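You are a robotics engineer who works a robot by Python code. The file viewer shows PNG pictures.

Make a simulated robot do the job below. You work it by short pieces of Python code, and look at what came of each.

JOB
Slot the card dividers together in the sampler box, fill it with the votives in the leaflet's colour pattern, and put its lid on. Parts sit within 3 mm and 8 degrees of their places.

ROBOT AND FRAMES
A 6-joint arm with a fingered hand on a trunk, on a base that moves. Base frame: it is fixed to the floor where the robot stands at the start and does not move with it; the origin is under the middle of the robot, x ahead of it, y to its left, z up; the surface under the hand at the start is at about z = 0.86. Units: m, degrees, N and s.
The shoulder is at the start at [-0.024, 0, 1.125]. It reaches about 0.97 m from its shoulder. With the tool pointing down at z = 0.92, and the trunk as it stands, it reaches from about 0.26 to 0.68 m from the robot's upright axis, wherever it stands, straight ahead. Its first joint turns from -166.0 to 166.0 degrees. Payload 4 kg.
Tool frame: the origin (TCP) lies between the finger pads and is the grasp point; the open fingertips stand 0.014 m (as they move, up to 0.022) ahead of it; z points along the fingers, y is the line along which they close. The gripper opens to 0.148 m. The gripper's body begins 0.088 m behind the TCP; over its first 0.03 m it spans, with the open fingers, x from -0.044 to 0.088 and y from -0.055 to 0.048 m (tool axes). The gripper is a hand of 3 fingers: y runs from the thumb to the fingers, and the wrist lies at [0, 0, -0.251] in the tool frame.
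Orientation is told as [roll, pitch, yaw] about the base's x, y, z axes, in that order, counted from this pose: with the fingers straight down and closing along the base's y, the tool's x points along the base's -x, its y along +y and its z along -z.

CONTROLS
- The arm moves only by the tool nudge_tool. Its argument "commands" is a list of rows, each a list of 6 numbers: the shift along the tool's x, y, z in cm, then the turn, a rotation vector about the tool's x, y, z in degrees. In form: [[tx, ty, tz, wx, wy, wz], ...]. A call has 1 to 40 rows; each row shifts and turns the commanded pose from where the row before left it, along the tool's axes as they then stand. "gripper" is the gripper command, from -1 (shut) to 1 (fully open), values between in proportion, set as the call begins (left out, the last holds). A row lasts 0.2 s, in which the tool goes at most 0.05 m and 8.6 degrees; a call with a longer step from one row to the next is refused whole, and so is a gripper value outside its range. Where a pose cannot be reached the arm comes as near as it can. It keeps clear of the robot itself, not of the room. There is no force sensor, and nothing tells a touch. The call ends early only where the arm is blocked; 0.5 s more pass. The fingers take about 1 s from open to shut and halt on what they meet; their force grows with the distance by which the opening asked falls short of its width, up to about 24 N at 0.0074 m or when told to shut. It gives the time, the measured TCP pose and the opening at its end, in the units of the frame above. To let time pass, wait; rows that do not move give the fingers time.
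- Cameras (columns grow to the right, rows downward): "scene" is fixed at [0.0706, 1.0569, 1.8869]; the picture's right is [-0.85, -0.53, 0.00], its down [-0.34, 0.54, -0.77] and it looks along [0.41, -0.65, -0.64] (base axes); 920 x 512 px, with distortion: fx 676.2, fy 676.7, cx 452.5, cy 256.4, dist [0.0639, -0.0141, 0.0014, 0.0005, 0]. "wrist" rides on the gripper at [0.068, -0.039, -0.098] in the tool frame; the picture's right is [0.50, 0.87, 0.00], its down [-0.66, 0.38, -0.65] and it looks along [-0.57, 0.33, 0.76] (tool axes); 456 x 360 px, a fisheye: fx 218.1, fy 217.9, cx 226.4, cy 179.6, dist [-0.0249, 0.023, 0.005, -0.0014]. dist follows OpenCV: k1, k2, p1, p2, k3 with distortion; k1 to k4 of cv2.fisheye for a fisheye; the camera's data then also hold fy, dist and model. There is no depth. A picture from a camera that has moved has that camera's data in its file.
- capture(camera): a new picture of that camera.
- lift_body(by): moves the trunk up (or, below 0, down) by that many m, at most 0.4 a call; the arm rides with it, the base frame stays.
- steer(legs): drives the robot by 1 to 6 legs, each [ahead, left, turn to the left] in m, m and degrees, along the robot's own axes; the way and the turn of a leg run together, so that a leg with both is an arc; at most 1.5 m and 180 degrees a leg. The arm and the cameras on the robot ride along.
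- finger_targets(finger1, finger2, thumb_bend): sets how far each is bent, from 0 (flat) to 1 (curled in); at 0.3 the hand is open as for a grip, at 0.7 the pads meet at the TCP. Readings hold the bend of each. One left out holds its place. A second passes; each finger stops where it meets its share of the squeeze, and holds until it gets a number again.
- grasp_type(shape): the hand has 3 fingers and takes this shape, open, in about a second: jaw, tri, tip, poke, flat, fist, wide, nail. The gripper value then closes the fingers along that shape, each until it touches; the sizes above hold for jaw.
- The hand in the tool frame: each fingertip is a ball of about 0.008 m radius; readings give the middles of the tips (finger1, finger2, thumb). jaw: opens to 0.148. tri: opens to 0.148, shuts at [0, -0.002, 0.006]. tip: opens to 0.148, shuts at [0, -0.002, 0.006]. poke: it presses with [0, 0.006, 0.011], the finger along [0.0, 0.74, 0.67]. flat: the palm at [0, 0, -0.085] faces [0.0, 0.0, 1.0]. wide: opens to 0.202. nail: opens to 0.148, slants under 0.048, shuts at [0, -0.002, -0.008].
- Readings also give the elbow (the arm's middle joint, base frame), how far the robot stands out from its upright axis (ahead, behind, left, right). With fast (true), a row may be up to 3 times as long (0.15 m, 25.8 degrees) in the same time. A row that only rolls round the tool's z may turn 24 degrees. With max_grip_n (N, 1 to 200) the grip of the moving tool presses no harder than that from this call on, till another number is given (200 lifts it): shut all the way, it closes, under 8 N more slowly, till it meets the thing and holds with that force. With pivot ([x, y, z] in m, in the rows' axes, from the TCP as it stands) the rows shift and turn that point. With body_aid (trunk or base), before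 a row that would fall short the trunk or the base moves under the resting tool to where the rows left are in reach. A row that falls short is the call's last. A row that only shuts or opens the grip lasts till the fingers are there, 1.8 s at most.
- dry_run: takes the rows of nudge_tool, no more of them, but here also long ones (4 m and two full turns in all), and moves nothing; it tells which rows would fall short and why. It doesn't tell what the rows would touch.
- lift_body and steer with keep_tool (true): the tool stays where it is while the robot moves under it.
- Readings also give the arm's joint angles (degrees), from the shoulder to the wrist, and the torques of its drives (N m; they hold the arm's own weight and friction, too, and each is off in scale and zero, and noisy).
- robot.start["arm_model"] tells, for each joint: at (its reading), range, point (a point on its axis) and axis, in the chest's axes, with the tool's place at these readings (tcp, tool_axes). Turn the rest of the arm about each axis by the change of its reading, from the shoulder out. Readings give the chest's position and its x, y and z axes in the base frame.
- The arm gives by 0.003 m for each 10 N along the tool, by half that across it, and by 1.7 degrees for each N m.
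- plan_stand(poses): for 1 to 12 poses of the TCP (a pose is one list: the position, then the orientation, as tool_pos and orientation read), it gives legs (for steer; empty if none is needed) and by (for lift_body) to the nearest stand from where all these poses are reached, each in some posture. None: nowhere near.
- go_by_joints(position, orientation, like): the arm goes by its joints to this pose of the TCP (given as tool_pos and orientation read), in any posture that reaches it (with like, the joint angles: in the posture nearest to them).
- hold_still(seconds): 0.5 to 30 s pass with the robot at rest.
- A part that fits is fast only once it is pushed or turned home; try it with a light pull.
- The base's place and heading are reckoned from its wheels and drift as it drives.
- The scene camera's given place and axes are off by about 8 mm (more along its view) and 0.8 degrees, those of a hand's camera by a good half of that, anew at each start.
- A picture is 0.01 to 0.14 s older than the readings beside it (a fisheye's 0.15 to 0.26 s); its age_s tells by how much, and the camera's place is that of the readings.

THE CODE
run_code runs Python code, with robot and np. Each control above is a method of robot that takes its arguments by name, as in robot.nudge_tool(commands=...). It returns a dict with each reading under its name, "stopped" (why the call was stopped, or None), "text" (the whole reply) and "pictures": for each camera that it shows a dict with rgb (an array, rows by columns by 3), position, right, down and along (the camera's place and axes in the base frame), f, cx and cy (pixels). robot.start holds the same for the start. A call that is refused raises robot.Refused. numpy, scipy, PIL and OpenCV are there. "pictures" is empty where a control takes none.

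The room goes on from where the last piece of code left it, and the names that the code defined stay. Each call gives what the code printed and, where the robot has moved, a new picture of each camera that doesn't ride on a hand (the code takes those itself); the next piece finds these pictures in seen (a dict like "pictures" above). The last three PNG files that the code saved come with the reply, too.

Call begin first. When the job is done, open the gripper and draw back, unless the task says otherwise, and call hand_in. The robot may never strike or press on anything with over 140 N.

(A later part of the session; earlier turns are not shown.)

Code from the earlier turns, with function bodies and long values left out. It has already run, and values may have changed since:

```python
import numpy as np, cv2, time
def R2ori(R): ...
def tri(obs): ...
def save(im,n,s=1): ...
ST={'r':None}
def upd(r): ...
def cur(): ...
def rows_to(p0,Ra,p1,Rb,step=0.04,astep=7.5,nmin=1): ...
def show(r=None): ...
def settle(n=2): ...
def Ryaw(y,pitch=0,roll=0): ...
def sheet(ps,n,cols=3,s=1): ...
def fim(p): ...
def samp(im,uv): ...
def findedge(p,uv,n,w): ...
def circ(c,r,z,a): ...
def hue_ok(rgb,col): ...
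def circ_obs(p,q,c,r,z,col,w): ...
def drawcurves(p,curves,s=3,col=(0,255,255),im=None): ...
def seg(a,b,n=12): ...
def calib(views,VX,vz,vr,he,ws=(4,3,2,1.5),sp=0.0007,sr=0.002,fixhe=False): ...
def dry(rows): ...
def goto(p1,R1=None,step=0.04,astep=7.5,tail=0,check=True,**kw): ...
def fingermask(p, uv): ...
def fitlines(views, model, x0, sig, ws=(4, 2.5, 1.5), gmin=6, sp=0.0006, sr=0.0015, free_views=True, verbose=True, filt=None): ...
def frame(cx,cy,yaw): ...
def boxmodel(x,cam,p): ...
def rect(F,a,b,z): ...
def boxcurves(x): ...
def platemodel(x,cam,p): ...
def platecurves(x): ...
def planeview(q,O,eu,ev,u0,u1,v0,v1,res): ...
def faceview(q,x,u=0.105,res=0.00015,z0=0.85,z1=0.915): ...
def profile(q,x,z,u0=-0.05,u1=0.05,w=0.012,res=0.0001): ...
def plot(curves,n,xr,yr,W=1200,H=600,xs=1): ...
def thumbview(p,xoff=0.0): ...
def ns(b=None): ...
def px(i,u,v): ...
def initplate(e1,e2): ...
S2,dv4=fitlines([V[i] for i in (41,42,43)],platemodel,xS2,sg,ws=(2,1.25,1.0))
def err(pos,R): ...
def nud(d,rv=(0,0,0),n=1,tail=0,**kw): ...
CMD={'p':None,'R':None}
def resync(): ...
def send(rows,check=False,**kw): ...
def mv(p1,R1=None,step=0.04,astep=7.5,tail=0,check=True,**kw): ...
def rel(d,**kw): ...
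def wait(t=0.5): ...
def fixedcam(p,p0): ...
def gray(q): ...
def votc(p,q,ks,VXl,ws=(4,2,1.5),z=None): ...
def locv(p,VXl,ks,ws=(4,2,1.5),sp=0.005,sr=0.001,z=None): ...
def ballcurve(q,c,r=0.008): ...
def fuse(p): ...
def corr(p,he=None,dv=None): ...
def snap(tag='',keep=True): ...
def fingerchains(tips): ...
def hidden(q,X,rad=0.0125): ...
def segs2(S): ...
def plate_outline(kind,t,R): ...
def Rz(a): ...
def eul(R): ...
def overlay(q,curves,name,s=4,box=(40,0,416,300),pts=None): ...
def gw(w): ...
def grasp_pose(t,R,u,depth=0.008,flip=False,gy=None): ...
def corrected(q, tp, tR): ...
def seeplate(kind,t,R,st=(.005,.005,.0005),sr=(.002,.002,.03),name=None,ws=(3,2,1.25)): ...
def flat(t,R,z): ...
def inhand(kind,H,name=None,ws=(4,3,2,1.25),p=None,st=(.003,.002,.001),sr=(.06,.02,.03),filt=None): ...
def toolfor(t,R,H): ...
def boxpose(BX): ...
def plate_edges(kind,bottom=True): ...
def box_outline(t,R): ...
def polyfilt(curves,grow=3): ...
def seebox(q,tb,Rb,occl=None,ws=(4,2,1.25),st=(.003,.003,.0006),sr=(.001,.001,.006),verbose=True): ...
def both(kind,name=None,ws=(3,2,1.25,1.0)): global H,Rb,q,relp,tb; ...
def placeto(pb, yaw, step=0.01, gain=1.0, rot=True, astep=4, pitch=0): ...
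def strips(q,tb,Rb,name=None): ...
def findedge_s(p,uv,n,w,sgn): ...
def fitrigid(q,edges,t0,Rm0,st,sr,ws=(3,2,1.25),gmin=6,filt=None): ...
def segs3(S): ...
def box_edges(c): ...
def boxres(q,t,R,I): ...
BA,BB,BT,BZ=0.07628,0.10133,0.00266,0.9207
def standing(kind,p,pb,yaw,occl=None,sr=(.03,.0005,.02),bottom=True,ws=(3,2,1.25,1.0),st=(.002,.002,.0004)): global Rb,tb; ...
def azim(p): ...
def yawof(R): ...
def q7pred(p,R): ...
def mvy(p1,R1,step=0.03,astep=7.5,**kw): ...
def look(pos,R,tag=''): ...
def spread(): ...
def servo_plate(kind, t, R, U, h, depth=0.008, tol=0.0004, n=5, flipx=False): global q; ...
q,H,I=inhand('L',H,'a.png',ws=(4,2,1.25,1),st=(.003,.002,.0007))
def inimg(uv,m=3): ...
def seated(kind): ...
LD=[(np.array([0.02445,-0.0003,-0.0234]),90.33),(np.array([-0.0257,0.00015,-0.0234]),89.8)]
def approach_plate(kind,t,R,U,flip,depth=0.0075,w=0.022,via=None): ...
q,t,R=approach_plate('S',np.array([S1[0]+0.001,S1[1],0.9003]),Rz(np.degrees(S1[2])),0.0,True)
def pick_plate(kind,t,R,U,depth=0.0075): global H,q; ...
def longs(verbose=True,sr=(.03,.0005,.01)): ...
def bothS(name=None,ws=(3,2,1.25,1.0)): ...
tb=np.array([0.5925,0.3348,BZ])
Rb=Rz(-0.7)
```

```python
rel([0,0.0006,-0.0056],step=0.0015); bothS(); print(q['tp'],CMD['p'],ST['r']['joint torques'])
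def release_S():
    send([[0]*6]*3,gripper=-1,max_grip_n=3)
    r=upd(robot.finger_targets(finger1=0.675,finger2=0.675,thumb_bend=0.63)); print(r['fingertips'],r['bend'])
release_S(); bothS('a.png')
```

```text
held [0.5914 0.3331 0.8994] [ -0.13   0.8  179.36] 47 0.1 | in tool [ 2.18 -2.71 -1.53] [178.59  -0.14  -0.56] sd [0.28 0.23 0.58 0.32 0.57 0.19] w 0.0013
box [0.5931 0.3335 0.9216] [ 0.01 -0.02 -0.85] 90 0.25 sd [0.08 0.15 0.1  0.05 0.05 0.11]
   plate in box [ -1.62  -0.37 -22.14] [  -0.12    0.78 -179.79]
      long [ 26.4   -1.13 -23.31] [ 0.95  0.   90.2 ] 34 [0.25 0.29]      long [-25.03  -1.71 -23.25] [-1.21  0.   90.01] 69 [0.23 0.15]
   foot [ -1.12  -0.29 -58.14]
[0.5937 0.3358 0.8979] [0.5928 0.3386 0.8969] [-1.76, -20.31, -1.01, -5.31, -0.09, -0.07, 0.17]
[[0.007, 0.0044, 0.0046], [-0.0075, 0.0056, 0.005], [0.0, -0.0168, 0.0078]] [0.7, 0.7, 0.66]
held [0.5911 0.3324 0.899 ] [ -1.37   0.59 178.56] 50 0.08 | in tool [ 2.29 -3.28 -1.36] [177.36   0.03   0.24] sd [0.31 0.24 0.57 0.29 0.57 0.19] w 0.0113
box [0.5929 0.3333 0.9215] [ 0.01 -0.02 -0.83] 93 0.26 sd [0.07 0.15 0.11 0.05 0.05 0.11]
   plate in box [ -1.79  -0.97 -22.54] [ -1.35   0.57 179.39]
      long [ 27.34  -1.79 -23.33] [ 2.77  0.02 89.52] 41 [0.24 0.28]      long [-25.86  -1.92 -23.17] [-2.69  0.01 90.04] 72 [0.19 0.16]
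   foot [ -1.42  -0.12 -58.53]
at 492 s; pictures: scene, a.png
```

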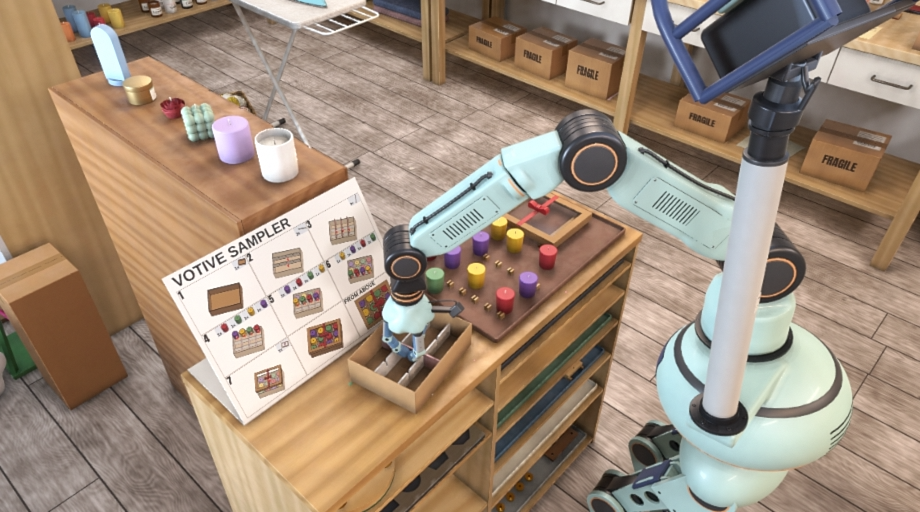

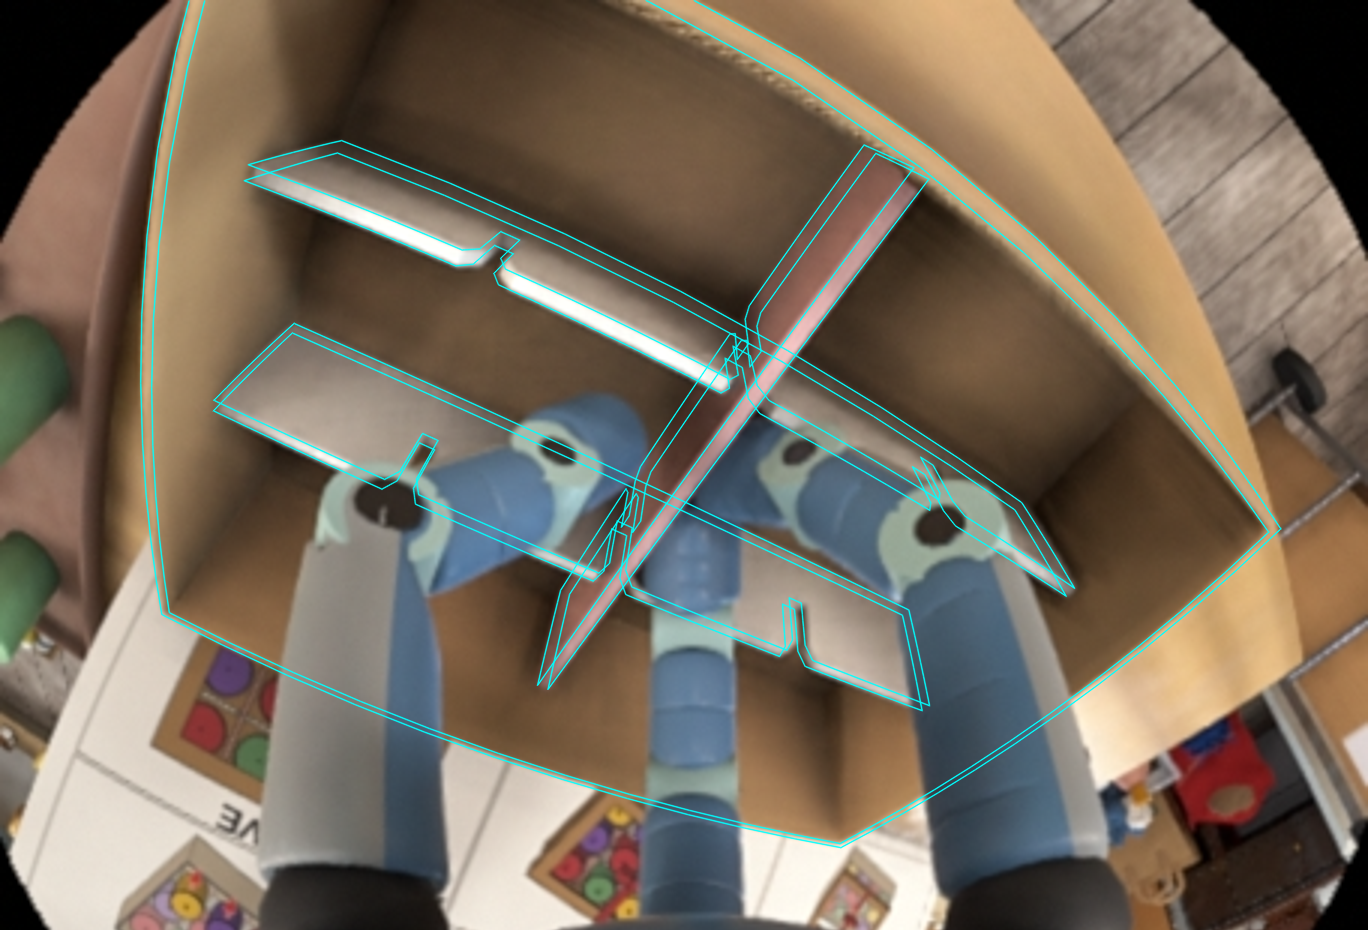

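```python
rel([0,0.0008,0.004],step=0.002); rel([0,0.0005,0.02],step=0.004); rel([0,0,0.07],step=0.02); spread()
SD=[(np.array([0,0,-0.0234]),0.)]
def survey(poses=(([0.585,0.335,0.985],-30),([0.592,0.33,0.985],-120),([0.595,0.335,0.985],-210)),name='a.png'):
    ims=[]
    for pos,yaw in poses:
        p=look(np.array(pos),Ryaw(yaw),'box'); cv=[]
        for kind,L in (('L',LD),('S',SD)):
            for pb,yw in L:
                q_,t,R=standing(kind,p,pb,yw,sr=(.02,.005,.02),bottom=(kind=='L'),st=(.002,.002,.0007)); cv+=plate_outline(kind,t,R)
        ims.append(np.hstack([overlay(q_,cv+box_outline(tb,Rb),None,s=3,box=(80,10,380,210)),overlay(q_,[],None,s=3,box=(80,10,380,210))]))
    sheet(ims,name,1)
survey()
```

```text
L in box [ 25.61  -0.05 -23.03] [ 0.17 -0.15 88.38] 100 0.09 sd [0.23 0.32 0.48 0.33 0.25 0.16] | box [0.5932 0.334  0.9209] -0.54 156
L in box [-25.76   0.31 -23.79] [-3.16 -0.01 90.54] 103 0.11 sd [0.21 0.21 0.52 0.28 0.26 0.11] | box [0.5932 0.334  0.9209] -0.52 156
S in box [ -0.33   0.31 -23.43] [-0.    0.01 -0.61] 33 0.09 sd [0.81 0.12 0.67 1.15 0.28 0.17] | box [0.5932 0.334  0.9209] -0.52 156
L in box [ 25.62  -0.64 -23.61] [ 1.65 -0.05 88.34] 106 0.13 sd [0.28 0.14 0.56 0.26 0.26 0.09] | box [0.5925 0.3329 0.9205] -0.7 165
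L in box [-26.68  -0.19 -23.24] [-2.74  0.07 90.63] 103 0.17 sd [0.31 0.14 0.61 0.27 0.27 0.09] | box [0.5925 0.3328 0.9205] -0.71 164
S in box [  0.48  -0.29 -23.74] [-0.15  0.01 -0.4 ] 46 0.09 sd [0.37 0.26 0.57 0.81 0.28 0.19] | box [0.5925 0.3328 0.9205] -0.71 164
L in box [ 24.89   0.15 -23.78] [ 1.87 -0.01 88.3 ] 100 0.13 sd [0.2  0.2  0.54 0.29 0.26 0.11] | box [0.5917 0.3325 0.9209] -0.73 161
L in box [-26.76   0.64 -23.2 ] [-1.39 -0.05 90.58] 101 0.08 sd [0.24 0.33 0.52 0.33 0.26 0.17] | box [0.5917 0.3325 0.9209] -0.73 161
S in box [  0.     0.18 -23.4 ] [-0.   -0.   -0.59] 30 0.13 sd [2.   0.13 0.7  1.15 0.29 0.17] | box [0.5917 0.3325 0.9209] -0.73 161
at 506 s; pictures: scene, a.png
```

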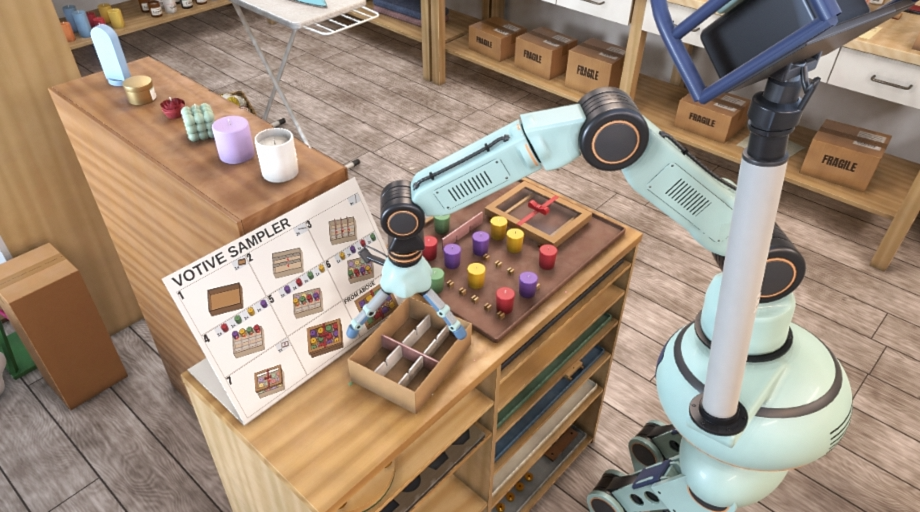

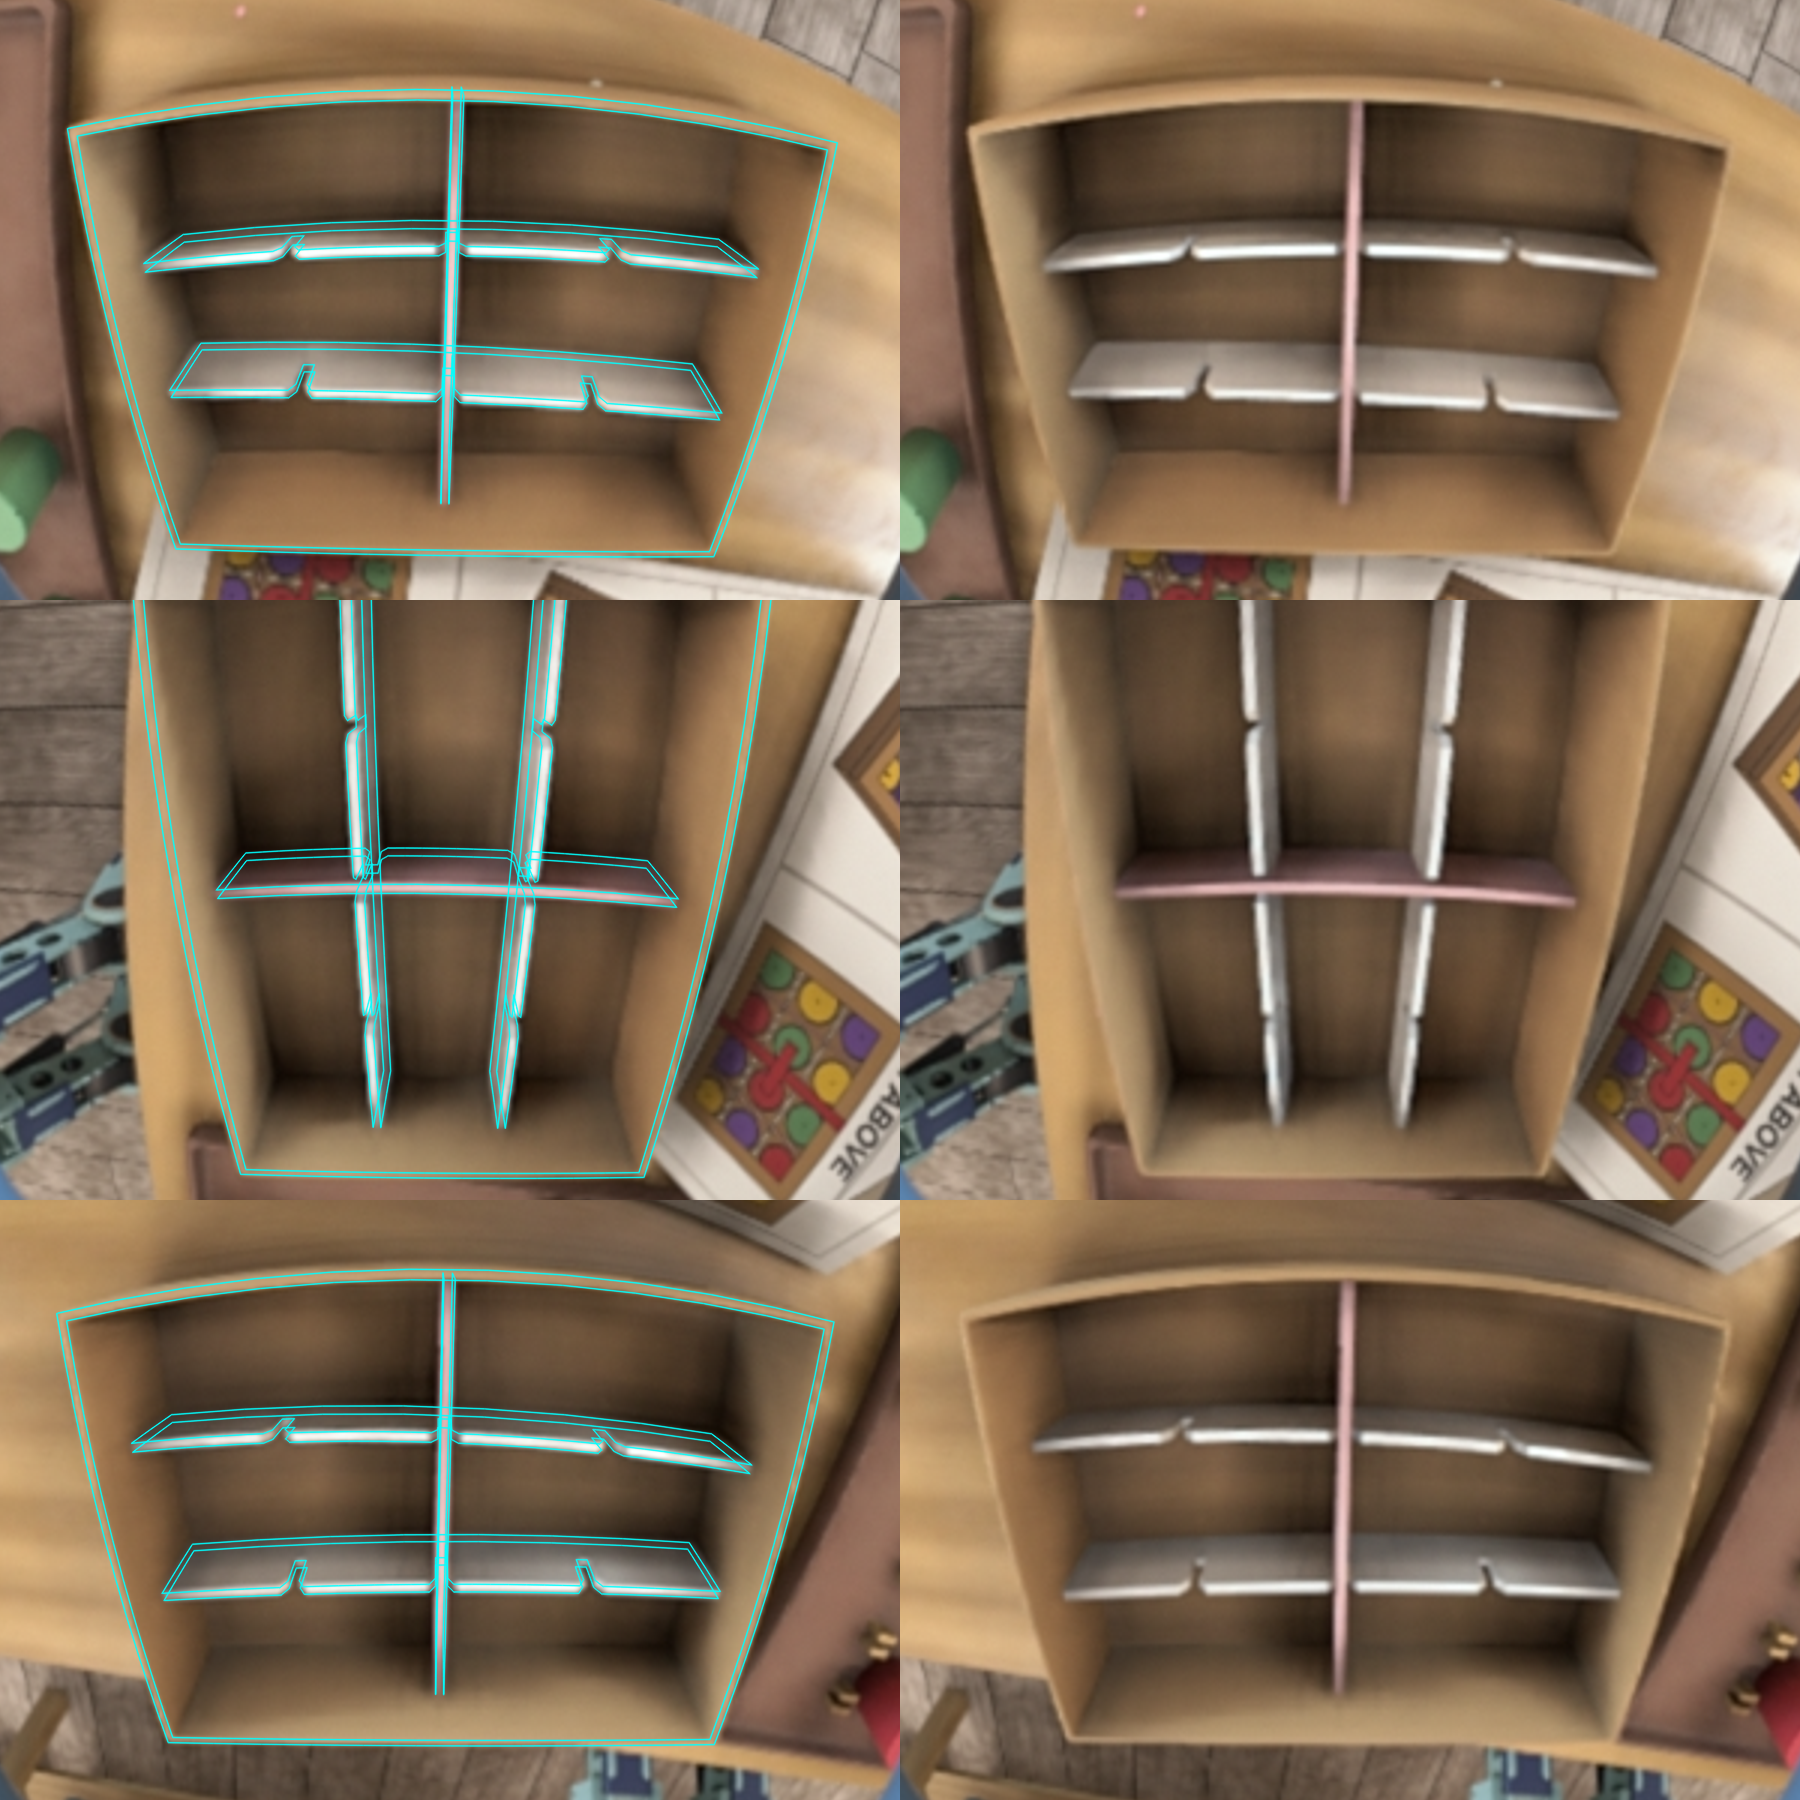

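```python
LD=[(np.array([0.02535,-0.0002,-0.0234]),88.35),(np.array([-0.0264,0.0002,-0.0234]),90.58)]; SD=[(np.array([0,0.0001,-0.0234]),-0.5)]
mvy([0.56,0.22,1.03],Ryaw(-150))
q,t,R=approach_plate('S',np.array([S2[0]+0.0005,S2[1],0.9003]),Rz(np.degrees(S2[2])),0.0,False,depth=0.007,via=[0.65,-0.02,1.02]); show()
```

```text
grasp [ 0.707  -0.0604  0.8993] [   0.        0.     -100.9204] 3.4986072973665614
plate [ 0.7054 -0.0585  0.9005] [-0.07  0.03 78.9 ] 62 0.2 | in tool [ 2.65 -3.17 25.49] [-179.84    0.01    0.25]
t 518.3 pos [0.708, -0.0617, 0.9264] ori [0.3, 0.0, -100.9] w 0.0209 bend [0.64, 0.64, 0.64] q [-3.7, 44.8, 0.0, 69.2, -0.6, 58.3, 3.7]
at 518 s; pictures: scene, a.png
```

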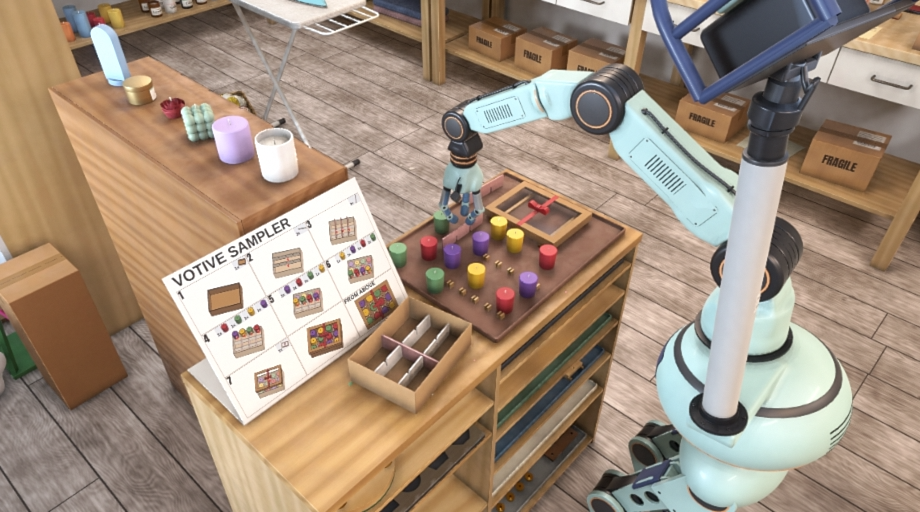

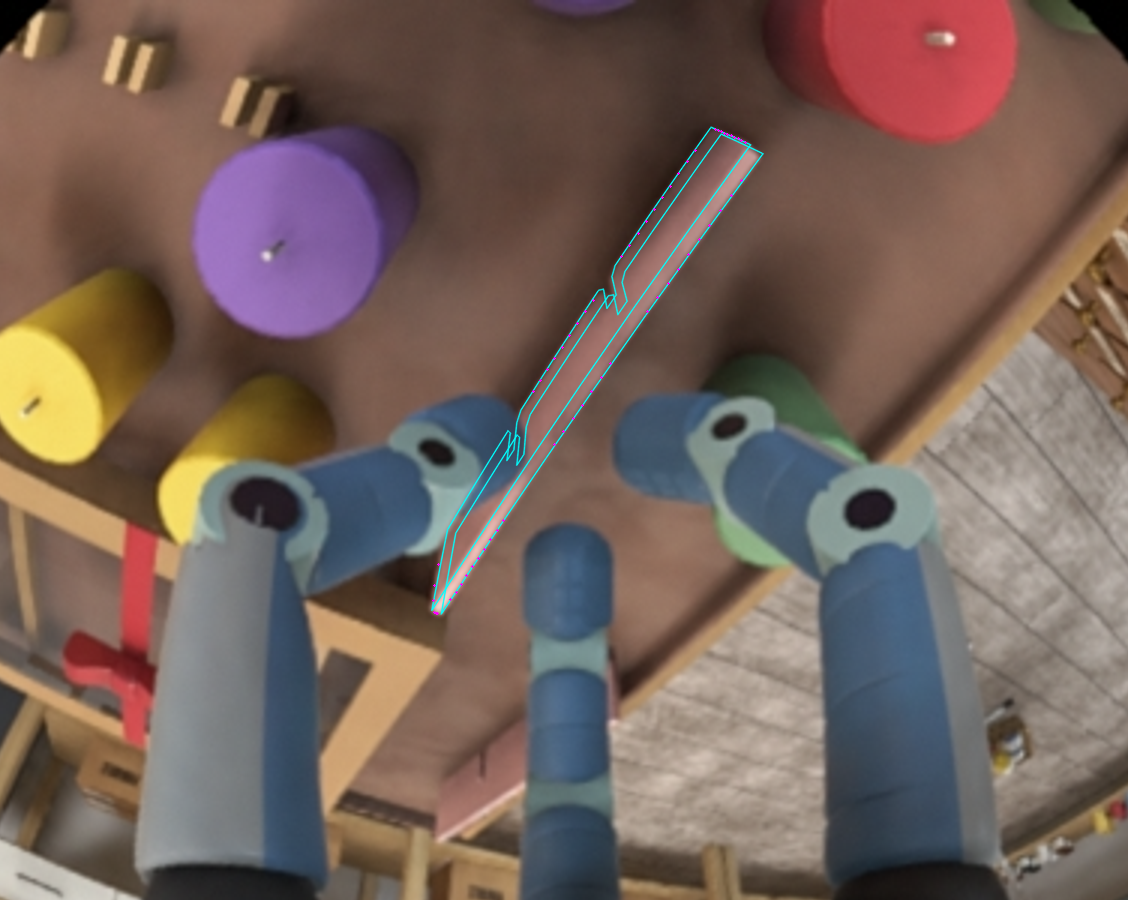

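```python
pick_plate('S',t,R,0.0,depth=0.007)
rel([-0.01,0,0.05],step=0.02)
mvy([0.57,0.18,1.01],Ryaw(-20),step=0.03)
tb=np.array([0.5925,0.3332,BZ]); Rb=Rz(-0.7)
tp,tR=toolfor(tb+Rb@[0,0.05,0.07],Rb@Rz(194),H); print(tp,R2ori(tR),q7pred(tp,tR))
mv(tp,tR,step=0.025); bothS(ws=(4,3,2,1.25,1))
placeto([0,0.05,0.046],194,step=0.008); bothS('b.png')
```

```text
plate [ 0.7054 -0.0585  0.9004] [-0.07  0.02 78.89] 61 0.19 | in tool [ 2.61 -3.23 25.65] [-179.84    0.01    0.26]
plate [ 0.7043 -0.0597  0.9002] [-0.07  0.02 78.76] 68 0.23 | in tool [ 0.2  -2.46 17.54] [-179.82   -0.03    0.36]
plate [ 0.7054 -0.0588  0.9006] [-0.07  0.04 78.77] 70 0.24 | in tool [-0.06 -2.75 16.56] [-179.84   -0.04    0.35]
plate [ 0.7048 -0.0587  0.9005] [-0.07  0.04 78.7 ] 66 0.25 | in tool [ 0.63 -3.17 -0.4 ] [-179.81   -0.      0.4 ]
held [ 0.7054 -0.0583  0.9006] [-5.55  0.18 80.84] 58 0.12 | in tool [ 1.05 -2.65 -0.49] [174.7   -0.13  -1.74] sd [0.27 0.22 0.53 0.27 0.54 0.17] w 0.0016
held [ 0.7054 -0.0584  0.9525] [-5.84 -0.4  80.75] 58 0.07 | in tool [ 0.93 -2.9  -0.6 ] [174.39   0.38  -1.7 ] sd [0.23 0.18 0.53 0.27 0.52 0.15] w 0.0017
t 529.2 pos [0.7088, -0.0601, 0.9524] ori [0.3, 0.0, -100.9] w 0.0017 bend [0.7, 0.7, 0.7] q [-3.9, 42.9, 0.0, 68.2, -0.6, 61.1, 3.9]
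[0.5935 0.3862 0.9898] [-5.5948 -0.5473 11.641 ] -66.35385036322943
held [0.5931 0.381  0.9891] [   0.3     0.42 -168.01] 50 0.12 | in tool [ 0.47 -3.01 -0.61] [174.72   0.24  -0.35] sd [0.2  0.2  0.58 0.29 0.52 0.15] w 0.0016
box [0.5929 0.3338 0.9218] [-0.   -0.01 -0.9 ] 92 0.2 sd [0.14 0.14 0.17 0.06 0.06 0.13]
   plate in box [-0.54 47.22 67.27] [   0.3     0.41 -167.11]
      long [ 26.22  -0.58 -23.32] [ 0.72  0.   88.42] 81 [0.24 0.2 ]      long [-25.52   0.07 -23.46] [-2.58  0.   90.74] 84 [0.24 0.12]
   foot [-0.24 47.1  31.27]
held [0.5942 0.3837 0.9664] [   0.58   -0.11 -167.16] 61 0.09 | in tool [ 0.51 -3.01 -0.72] [174.72   0.26  -0.4 ] sd [0.17 0.17 0.49 0.27 0.42 0.13] w 0.0016
box [0.5927 0.3339 0.9204] [-0.01 -0.01 -0.92] 101 0.29 sd [0.13 0.14 0.15 0.06 0.06 0.11]
   plate in box [ 0.68 49.84 46.05] [   0.57   -0.11 -166.24]
      long [ 26.1   -0.36 -23.35] [ 0.55 -0.   88.51] 75 [0.22 0.2 ]      long [-25.68  -0.03 -23.45] [-2.7   0.01 90.83] 82 [0.21 0.11]
   foot [ 0.7  49.48 10.05]
at 537 s; pictures: scene, a.png, b.png
```

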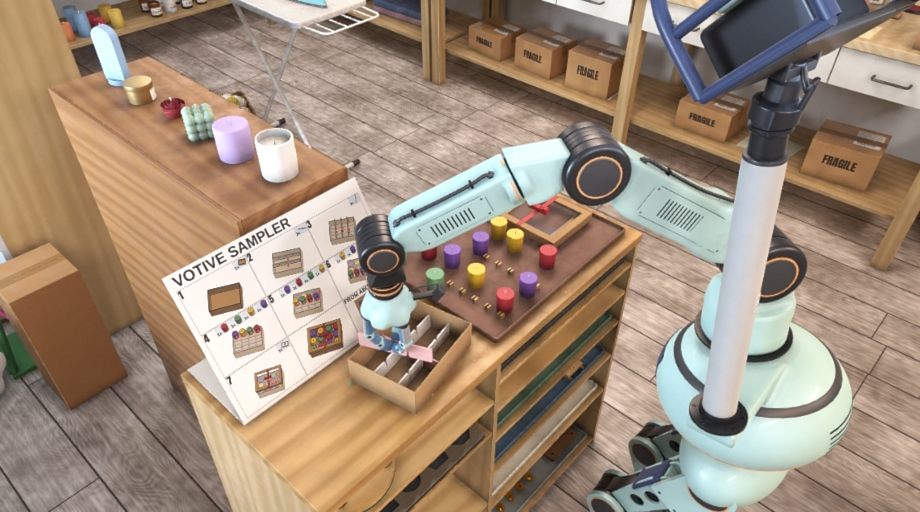

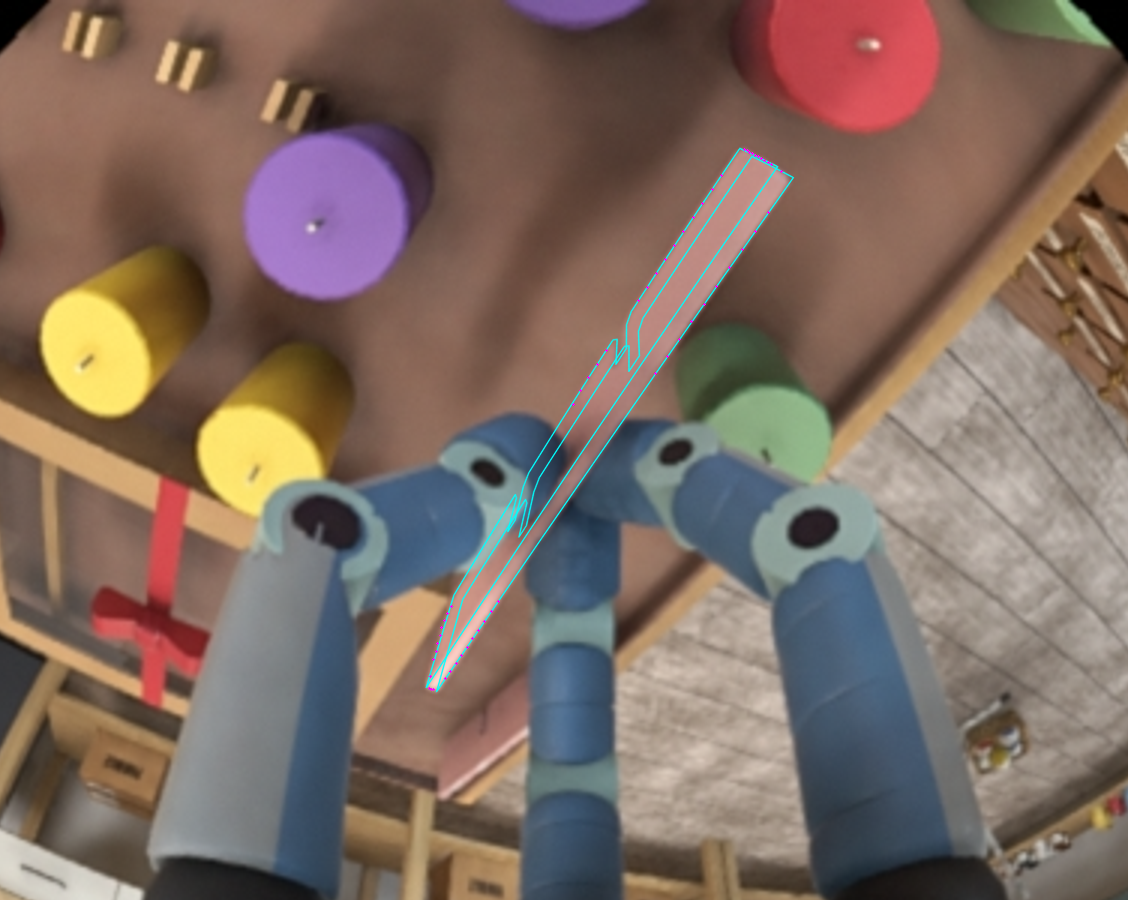

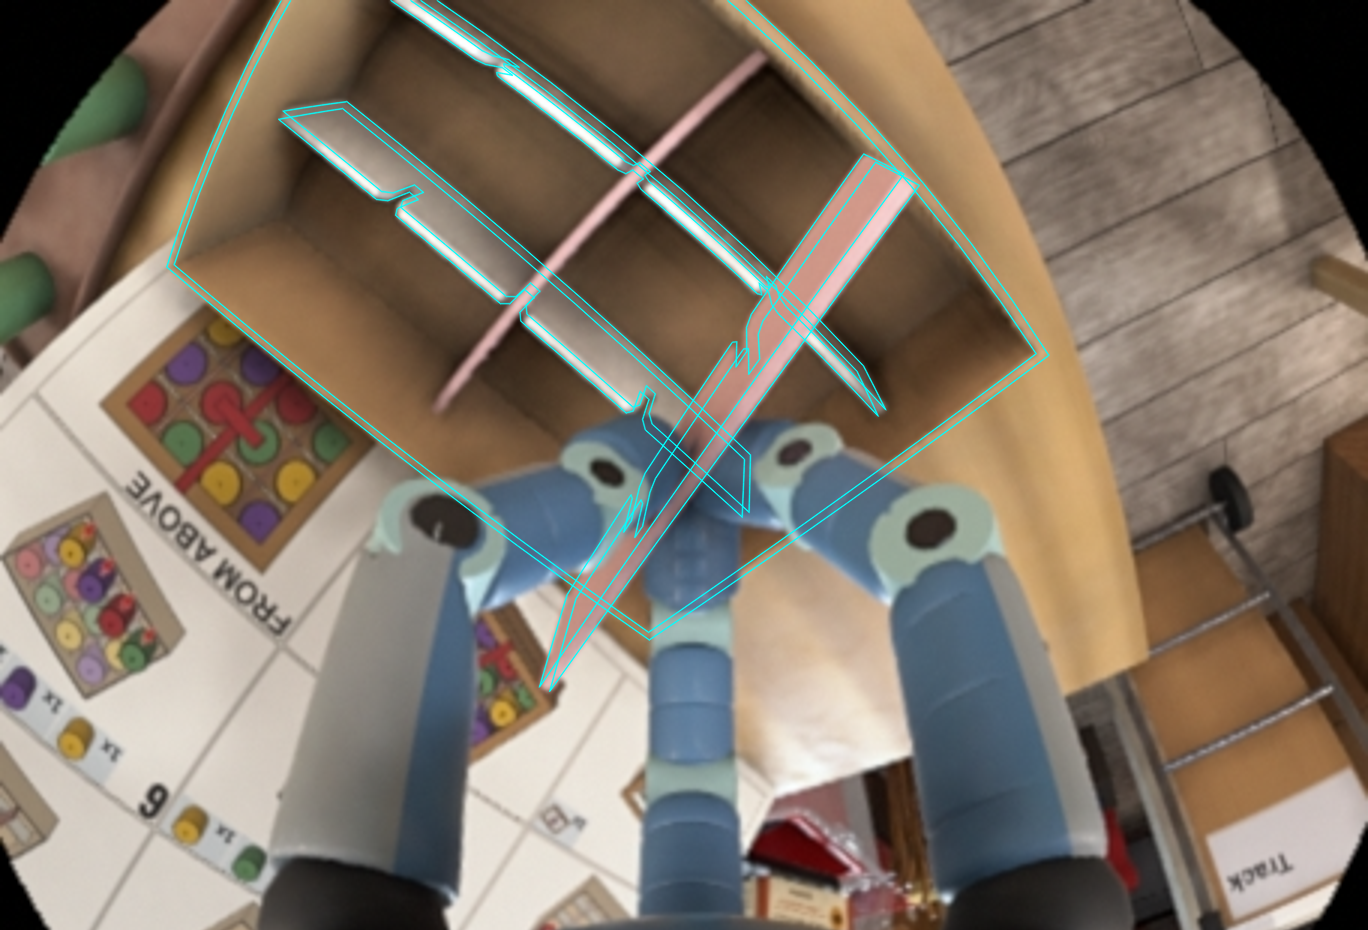

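```python
placeto([0,0.0498,0.029],194,step=0.004,rot=False,gain=0.6); bothS()
placeto([0,0.0498,0.022],180,step=0.003,astep=2.5); bothS()
placeto([0,0.0498,0.016],180,step=0.002,rot=False,gain=0.7); bothS('a.png')
```

```text
held [0.5931 0.3838 0.9499] [   0.51    0.06 -167.15] 56 0.1 | in tool [ 0.6  -3.08 -1.01] [174.71   0.12  -0.36] sd [0.22 0.2  0.64 0.28 0.57 0.15] w 0.0016
box [0.5925 0.3345 0.9206] [-0.01 -0.   -0.86] 98 0.28 sd [0.11 0.16 0.14 0.06 0.06 0.11]
   plate in box [-0.13 49.33 29.25] [   0.51    0.06 -166.28]
      long [ 26.14  -0.9  -23.28] [ 0.28  0.   88.45] 74 [0.24 0.21]      long [-25.61  -0.28 -23.41] [-2.9   0.01 90.8 ] 84 [0.2  0.11]
   foot [-0.02 49.03 -6.75]
held [0.5934 0.3849 0.9423] [ -0.26  -0.16 179.6 ] 59 0.12 | in tool [ 0.43 -3.04 -0.9 ] [174.78   0.32  -0.43] sd [0.19 0.18 0.51 0.27 0.46 0.14] w 0.0016
box [0.5927 0.3347 0.9207] [-0.   -0.01 -0.66] 102 0.27 sd [0.11 0.14 0.12 0.06 0.05 0.11]
   plate in box [ 0.11 50.22 21.53] [  -0.26   -0.17 -179.74]
      long [ 26.24  -2.13 -23.39] [ 0.11  0.   88.34] 75 [0.22 0.24]      long [-25.56   0.1  -23.34] [-3.11  0.   90.7 ] 85 [0.33 0.12]
   foot [  0.    50.38 -14.47]
held [0.5939 0.3846 0.9377] [ -0.24  -0.1  179.58] 60 0.14 | in tool [ 0.38 -3.02 -0.92] [174.79   0.27  -0.43] sd [0.18 0.18 0.51 0.28 0.45 0.14] w 0.0016
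box [0.5931 0.3343 0.9208] [-0.   -0.   -0.69] 98 0.32 sd [0.12 0.15 0.13 0.06 0.06 0.12]
   plate in box [ 0.25 50.29 16.96] [  -0.25   -0.1  -179.73]
      long [ 26.27  -2.1  -23.39] [ 0.04  0.   88.31] 77 [0.23 0.25]      long [-25.49  -0.19 -23.53] [-3.16  0.   90.66] 83 [0.26 0.11]
   foot [  0.19  50.45 -19.04]
at 543 s; pictures: scene, a.png
```

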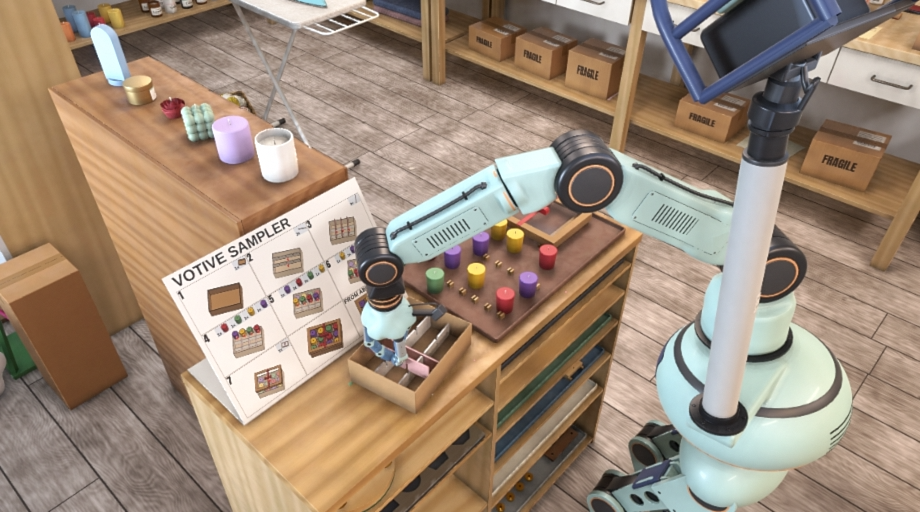

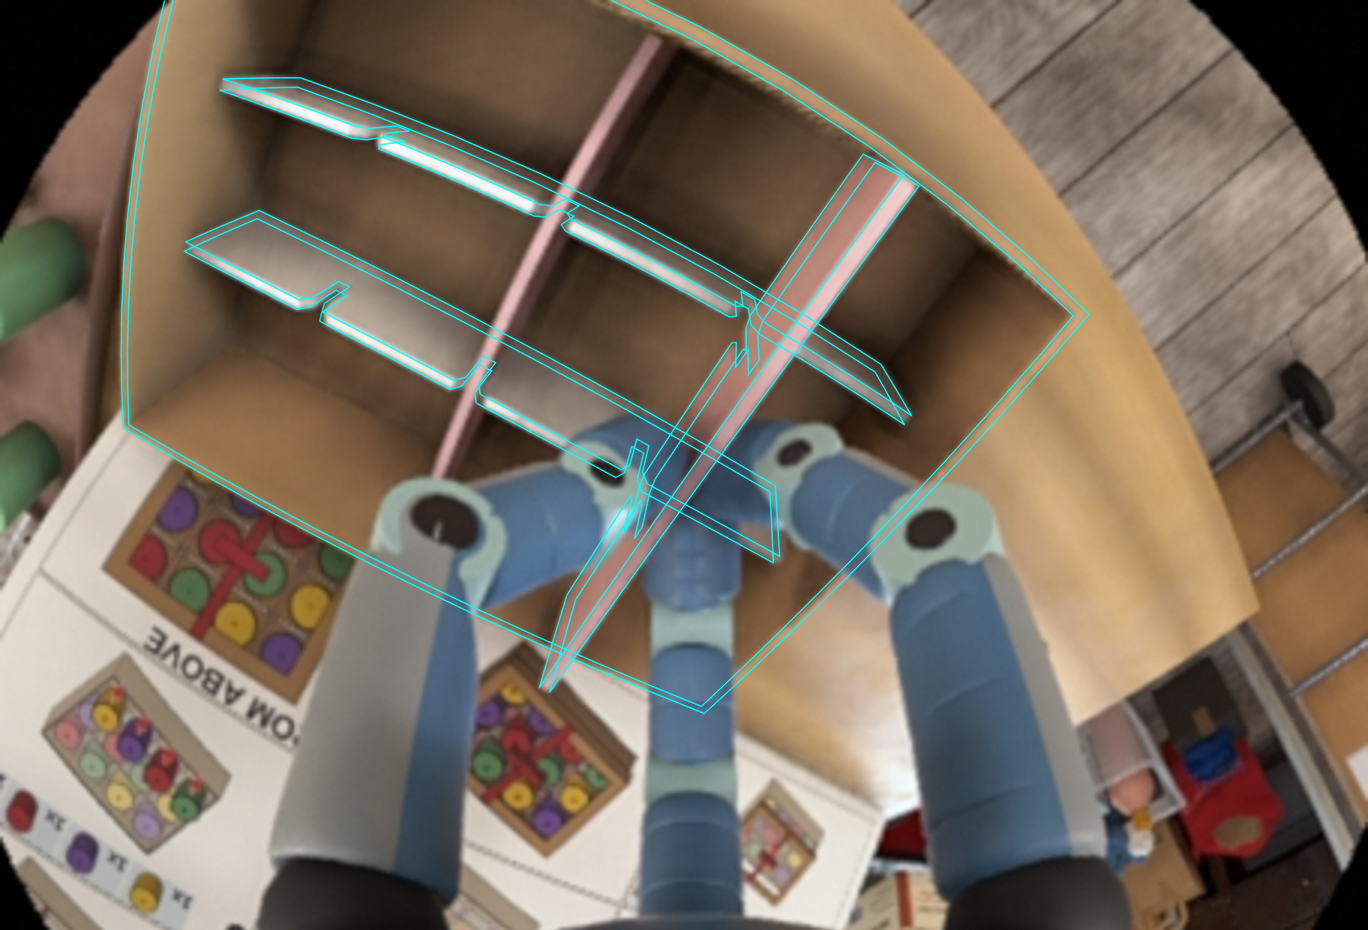

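```python
rel([0,-0.0005,-0.018],step=0.0015); bothS(); print(q['tp']-CMD['p'],ST['r']['joint torques'])
assert relp[0][2]<0.001
rel([0,0,-0.009],step=0.001); bothS(); print(q['tp']-CMD['p'],ST['r']['joint torques'])
assert relp[0][2]<-0.008
rel([0,0,-0.007],step=0.001); bothS('a.png'); print(q['tp']-CMD['p'],ST['r']['joint torques'])
```

```text
held [0.5927 0.3831 0.9185] [  0.04   0.57 179.27] 53 0.18 | in tool [ 1.53 -3.04 -1.07] [175.04  -0.39  -0.1 ] sd [0.34 0.2  0.58 0.29 0.6  0.18] w 0.0016
box [0.5936 0.3342 0.9206] [ 0.   -0.   -0.84] 89 0.31 sd [0.11 0.17 0.12 0.06 0.05 0.13]
   plate in box [-1.6  48.88 -2.08] [   0.05    0.57 -179.89]
      long [ 25.57  -1.41 -23.33] [-1.51  0.   88.46] 58 [0.27 0.26]      long [-24.56   0.2  -23.2 ] [-1.12  0.   90.63] 87 [0.28 0.11]
   foot [ -1.24  48.85 -38.08]
[-0.0001 -0.0025 -0.0036] [-2.37, -23.89, -0.91, -6.23, -0.16, 0.03, 0.13]
held [0.5933 0.384  0.9094] [ -0.04   1.02 179.17] 46 0.13 | in tool [ 2.13 -3.01 -1.03] [174.96  -0.82   0.07] sd [0.36 0.2  0.58 0.3  0.6  0.17] w 0.0017
box [0.5942 0.335  0.9212] [-0.   -0.   -0.78] 88 0.38 sd [0.12 0.19 0.12 0.06 0.06 0.14]
   plate in box [ -1.53  49.05 -11.77] [ -0.04   1.01 179.94]
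      long [ 25.3   -1.48 -23.24] [-1.73  0.01 88.66] 56 [0.23 0.27]      long [-26.57   0.47 -23.43] [-0.16  0.   91.12] 27 [0.27 0.2 ]
   foot [ -0.89  49.08 -47.77]
[ 0.0012 -0.0016 -0.0037] [-2.03, -23.49, -1.18, -6.69, -0.08, 0.11, 0.12]
held [0.5917 0.3841 0.9037] [  0.01   1.17 179.17] 50 0.11 | in tool [ 2.37 -3.01 -1.04] [175.    -0.95   0.1 ] sd [0.3  0.19 0.56 0.3  0.57 0.17] w 0.0017
box [0.5927 0.3351 0.9211] [-0.   -0.01 -0.78] 84 0.39 sd [0.12 0.2  0.12 0.06 0.06 0.13]
   plate in box [ -1.73  48.97 -17.43] [  0.01   1.16 179.95]
      long [ 25.4    0.13 -23.3 ] [-1.67  0.01 88.74] 58 [0.24 0.22]      long [-26.58   0.66 -23.53] [-0.67  0.   91.01] 26 [0.26 0.23]
   foot [ -1.    48.96 -53.42]
[-0.0003 -0.0016 -0.0024] [-2.4, -23.45, -1.08, -6.45, -0.14, 0.0, 0.06]
at 551 s; pictures: scene, a.png
```

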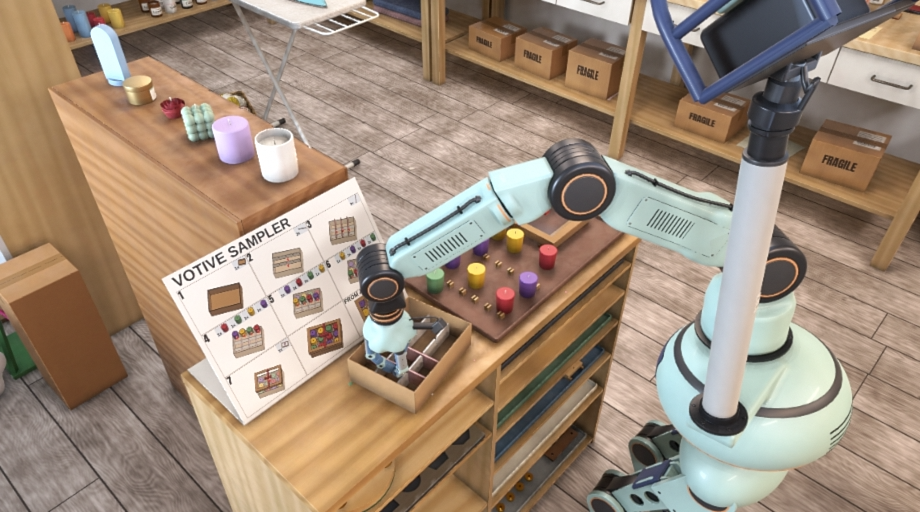

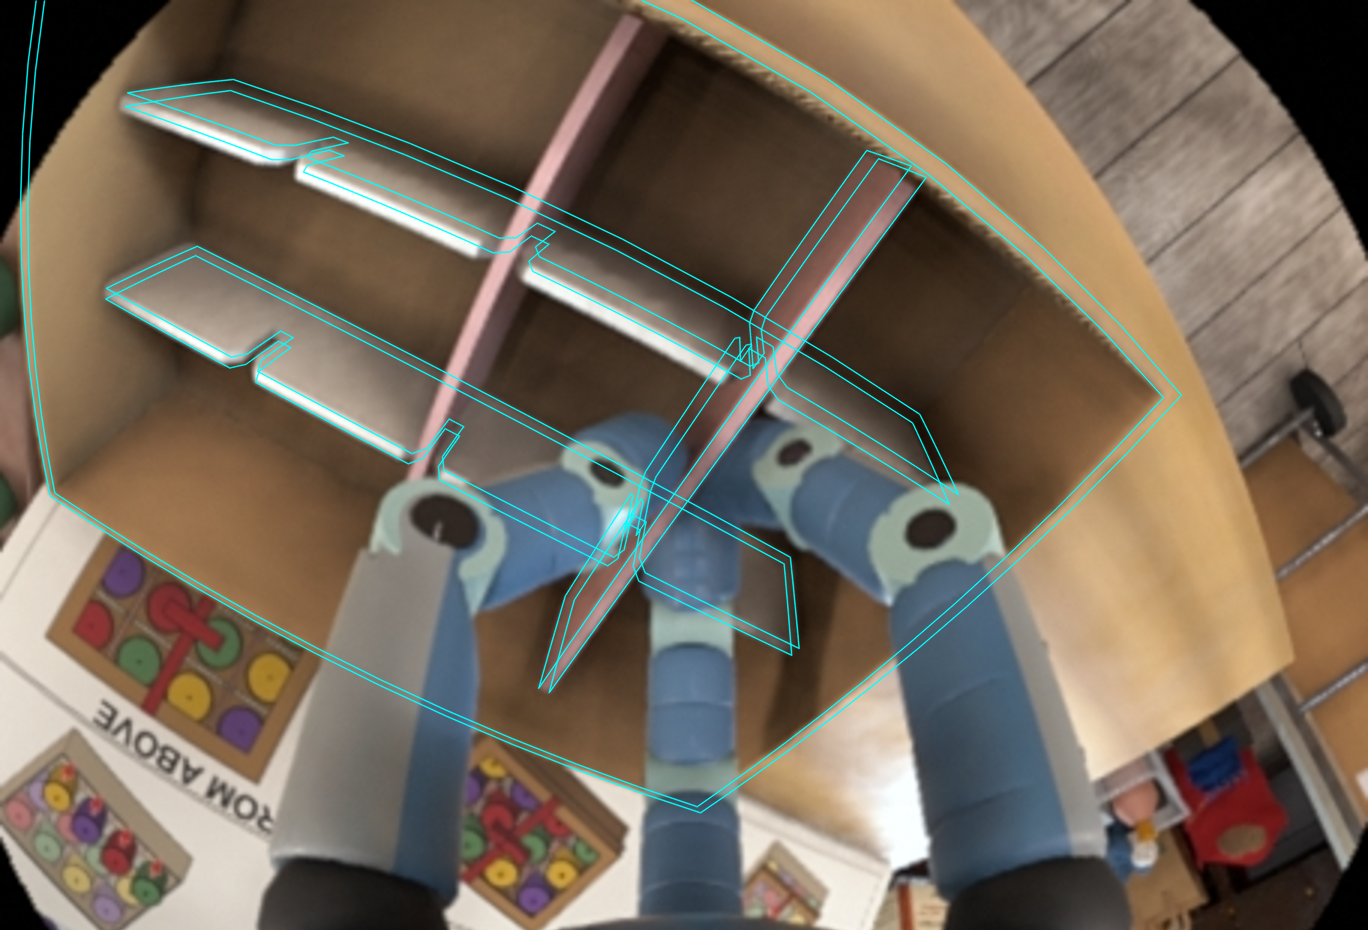

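```python
LD=[(np.array([0.025,-0.0002,-0.0234]),89.3),(np.array([-0.0252,0.0,-0.0234]),90.1)]; SD=[(np.array([0,0.0001,-0.0234]),-0.5),(np.array([0,0.0496,-0.0230]),0.)]
rel([0,0.0005,-0.001],check=False)
release_S(); rel([0,0.0015,0.002],step=0.001,check=False); wait(); p=snap(); save(p['rgb'],'b.png',3)
rel([0,0.0005,0.02],step=0.004); rel([0,0,0.065],step=0.02); spread()
survey((([0.585,0.335,0.985],-30),([0.592,0.345,0.985],-120),([0.595,0.335,0.985],-210)))
```

```text
[[0.0096, 0.0066, 0.0055], [-0.0098, 0.0062, 0.0059], [0.0, -0.0157, 0.0072]] [0.68, 0.68, 0.67]
L in box [ 26.26  -1.63 -22.89] [ 1.9   0.11 88.91] 101 0.1 sd [0.26 0.31 0.46 0.34 0.25 0.17] | box [0.5947 0.3335 0.9204] -0.73 161
L in box [-24.61  -0.34 -23.51] [-0.72 -0.14 89.98] 98 0.13 sd [0.27 0.21 0.51 0.28 0.26 0.11] | box [0.5947 0.3335 0.9204] -0.72 161
S in box [ -0.72  -0.86 -23.48] [-0.    0.02 -0.44] 33 0.07 sd [0.82 0.12 0.67 1.15 0.28 0.17] | box [0.5947 0.3335 0.9204] -0.72 161
S in box [ -0.36  49.6  -22.89] [-0.68 -0.05 -0.11] 46 0.11 sd [0.37 0.2  0.55 0.86 0.27 0.18] | box [0.5947 0.3335 0.9204] -0.72 161
L in box [ 26.22   1.07 -22.65] [ 3.3   0.11 89.01] 98 0.12 sd [0.21 0.15 0.56 0.27 0.26 0.1 ] | box [0.5942 0.3337 0.9208] -0.84 181
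L in box [-25.63  -1.38 -23.75] [-0.42 -0.08 89.85] 95 0.13 sd [0.19 0.12 0.4  0.31 0.24 0.09] | box [0.5942 0.3337 0.9207] -0.85 181
S in box [ -0.78  -1.54 -23.34] [-0.01  0.01 -0.31] 33 0.11 sd [0.54 0.37 0.68 1.15 0.28 0.24] | box [0.5942 0.3337 0.9207] -0.85 181
S in box [ -0.33  49.32 -23.12] [-0.25 -0.    0.12] 38 0.08 sd [0.45 0.18 0.63 0.85 0.28 0.17] | box [0.5942 0.3337 0.9207] -0.85 181
L in box [ 25.83  -1.5  -23.13] [ 3.52 -0.   89.1 ] 93 0.11 sd [0.25 0.2  0.57 0.29 0.26 0.1 ] | box [0.5926 0.3333 0.9206] -0.74 163
L in box [-25.24  -1.02 -22.93] [ 1.15  0.04 89.96] 103 0.12 sd [0.25 0.3  0.47 0.32 0.25 0.15] | box [0.5926 0.3333 0.9206] -0.73 163
S in box [  0.57   2.49 -23.46] [ 0.   -0.01 -0.59] 31 0.14 sd [1.03 0.13 0.68 1.15 0.28 0.17] | box [0.5926 0.3333 0.9206] -0.73 163
S in box [ -1.21  50.07 -22.87] [-0.23  0.06 -0.17] 51 0.08 sd [0.29 0.2  0.64 0.85 0.28 0.16] | box [0.5926 0.3333 0.9206] -0.73 163
at 568 s; pictures: scene, b.png, a.png
```

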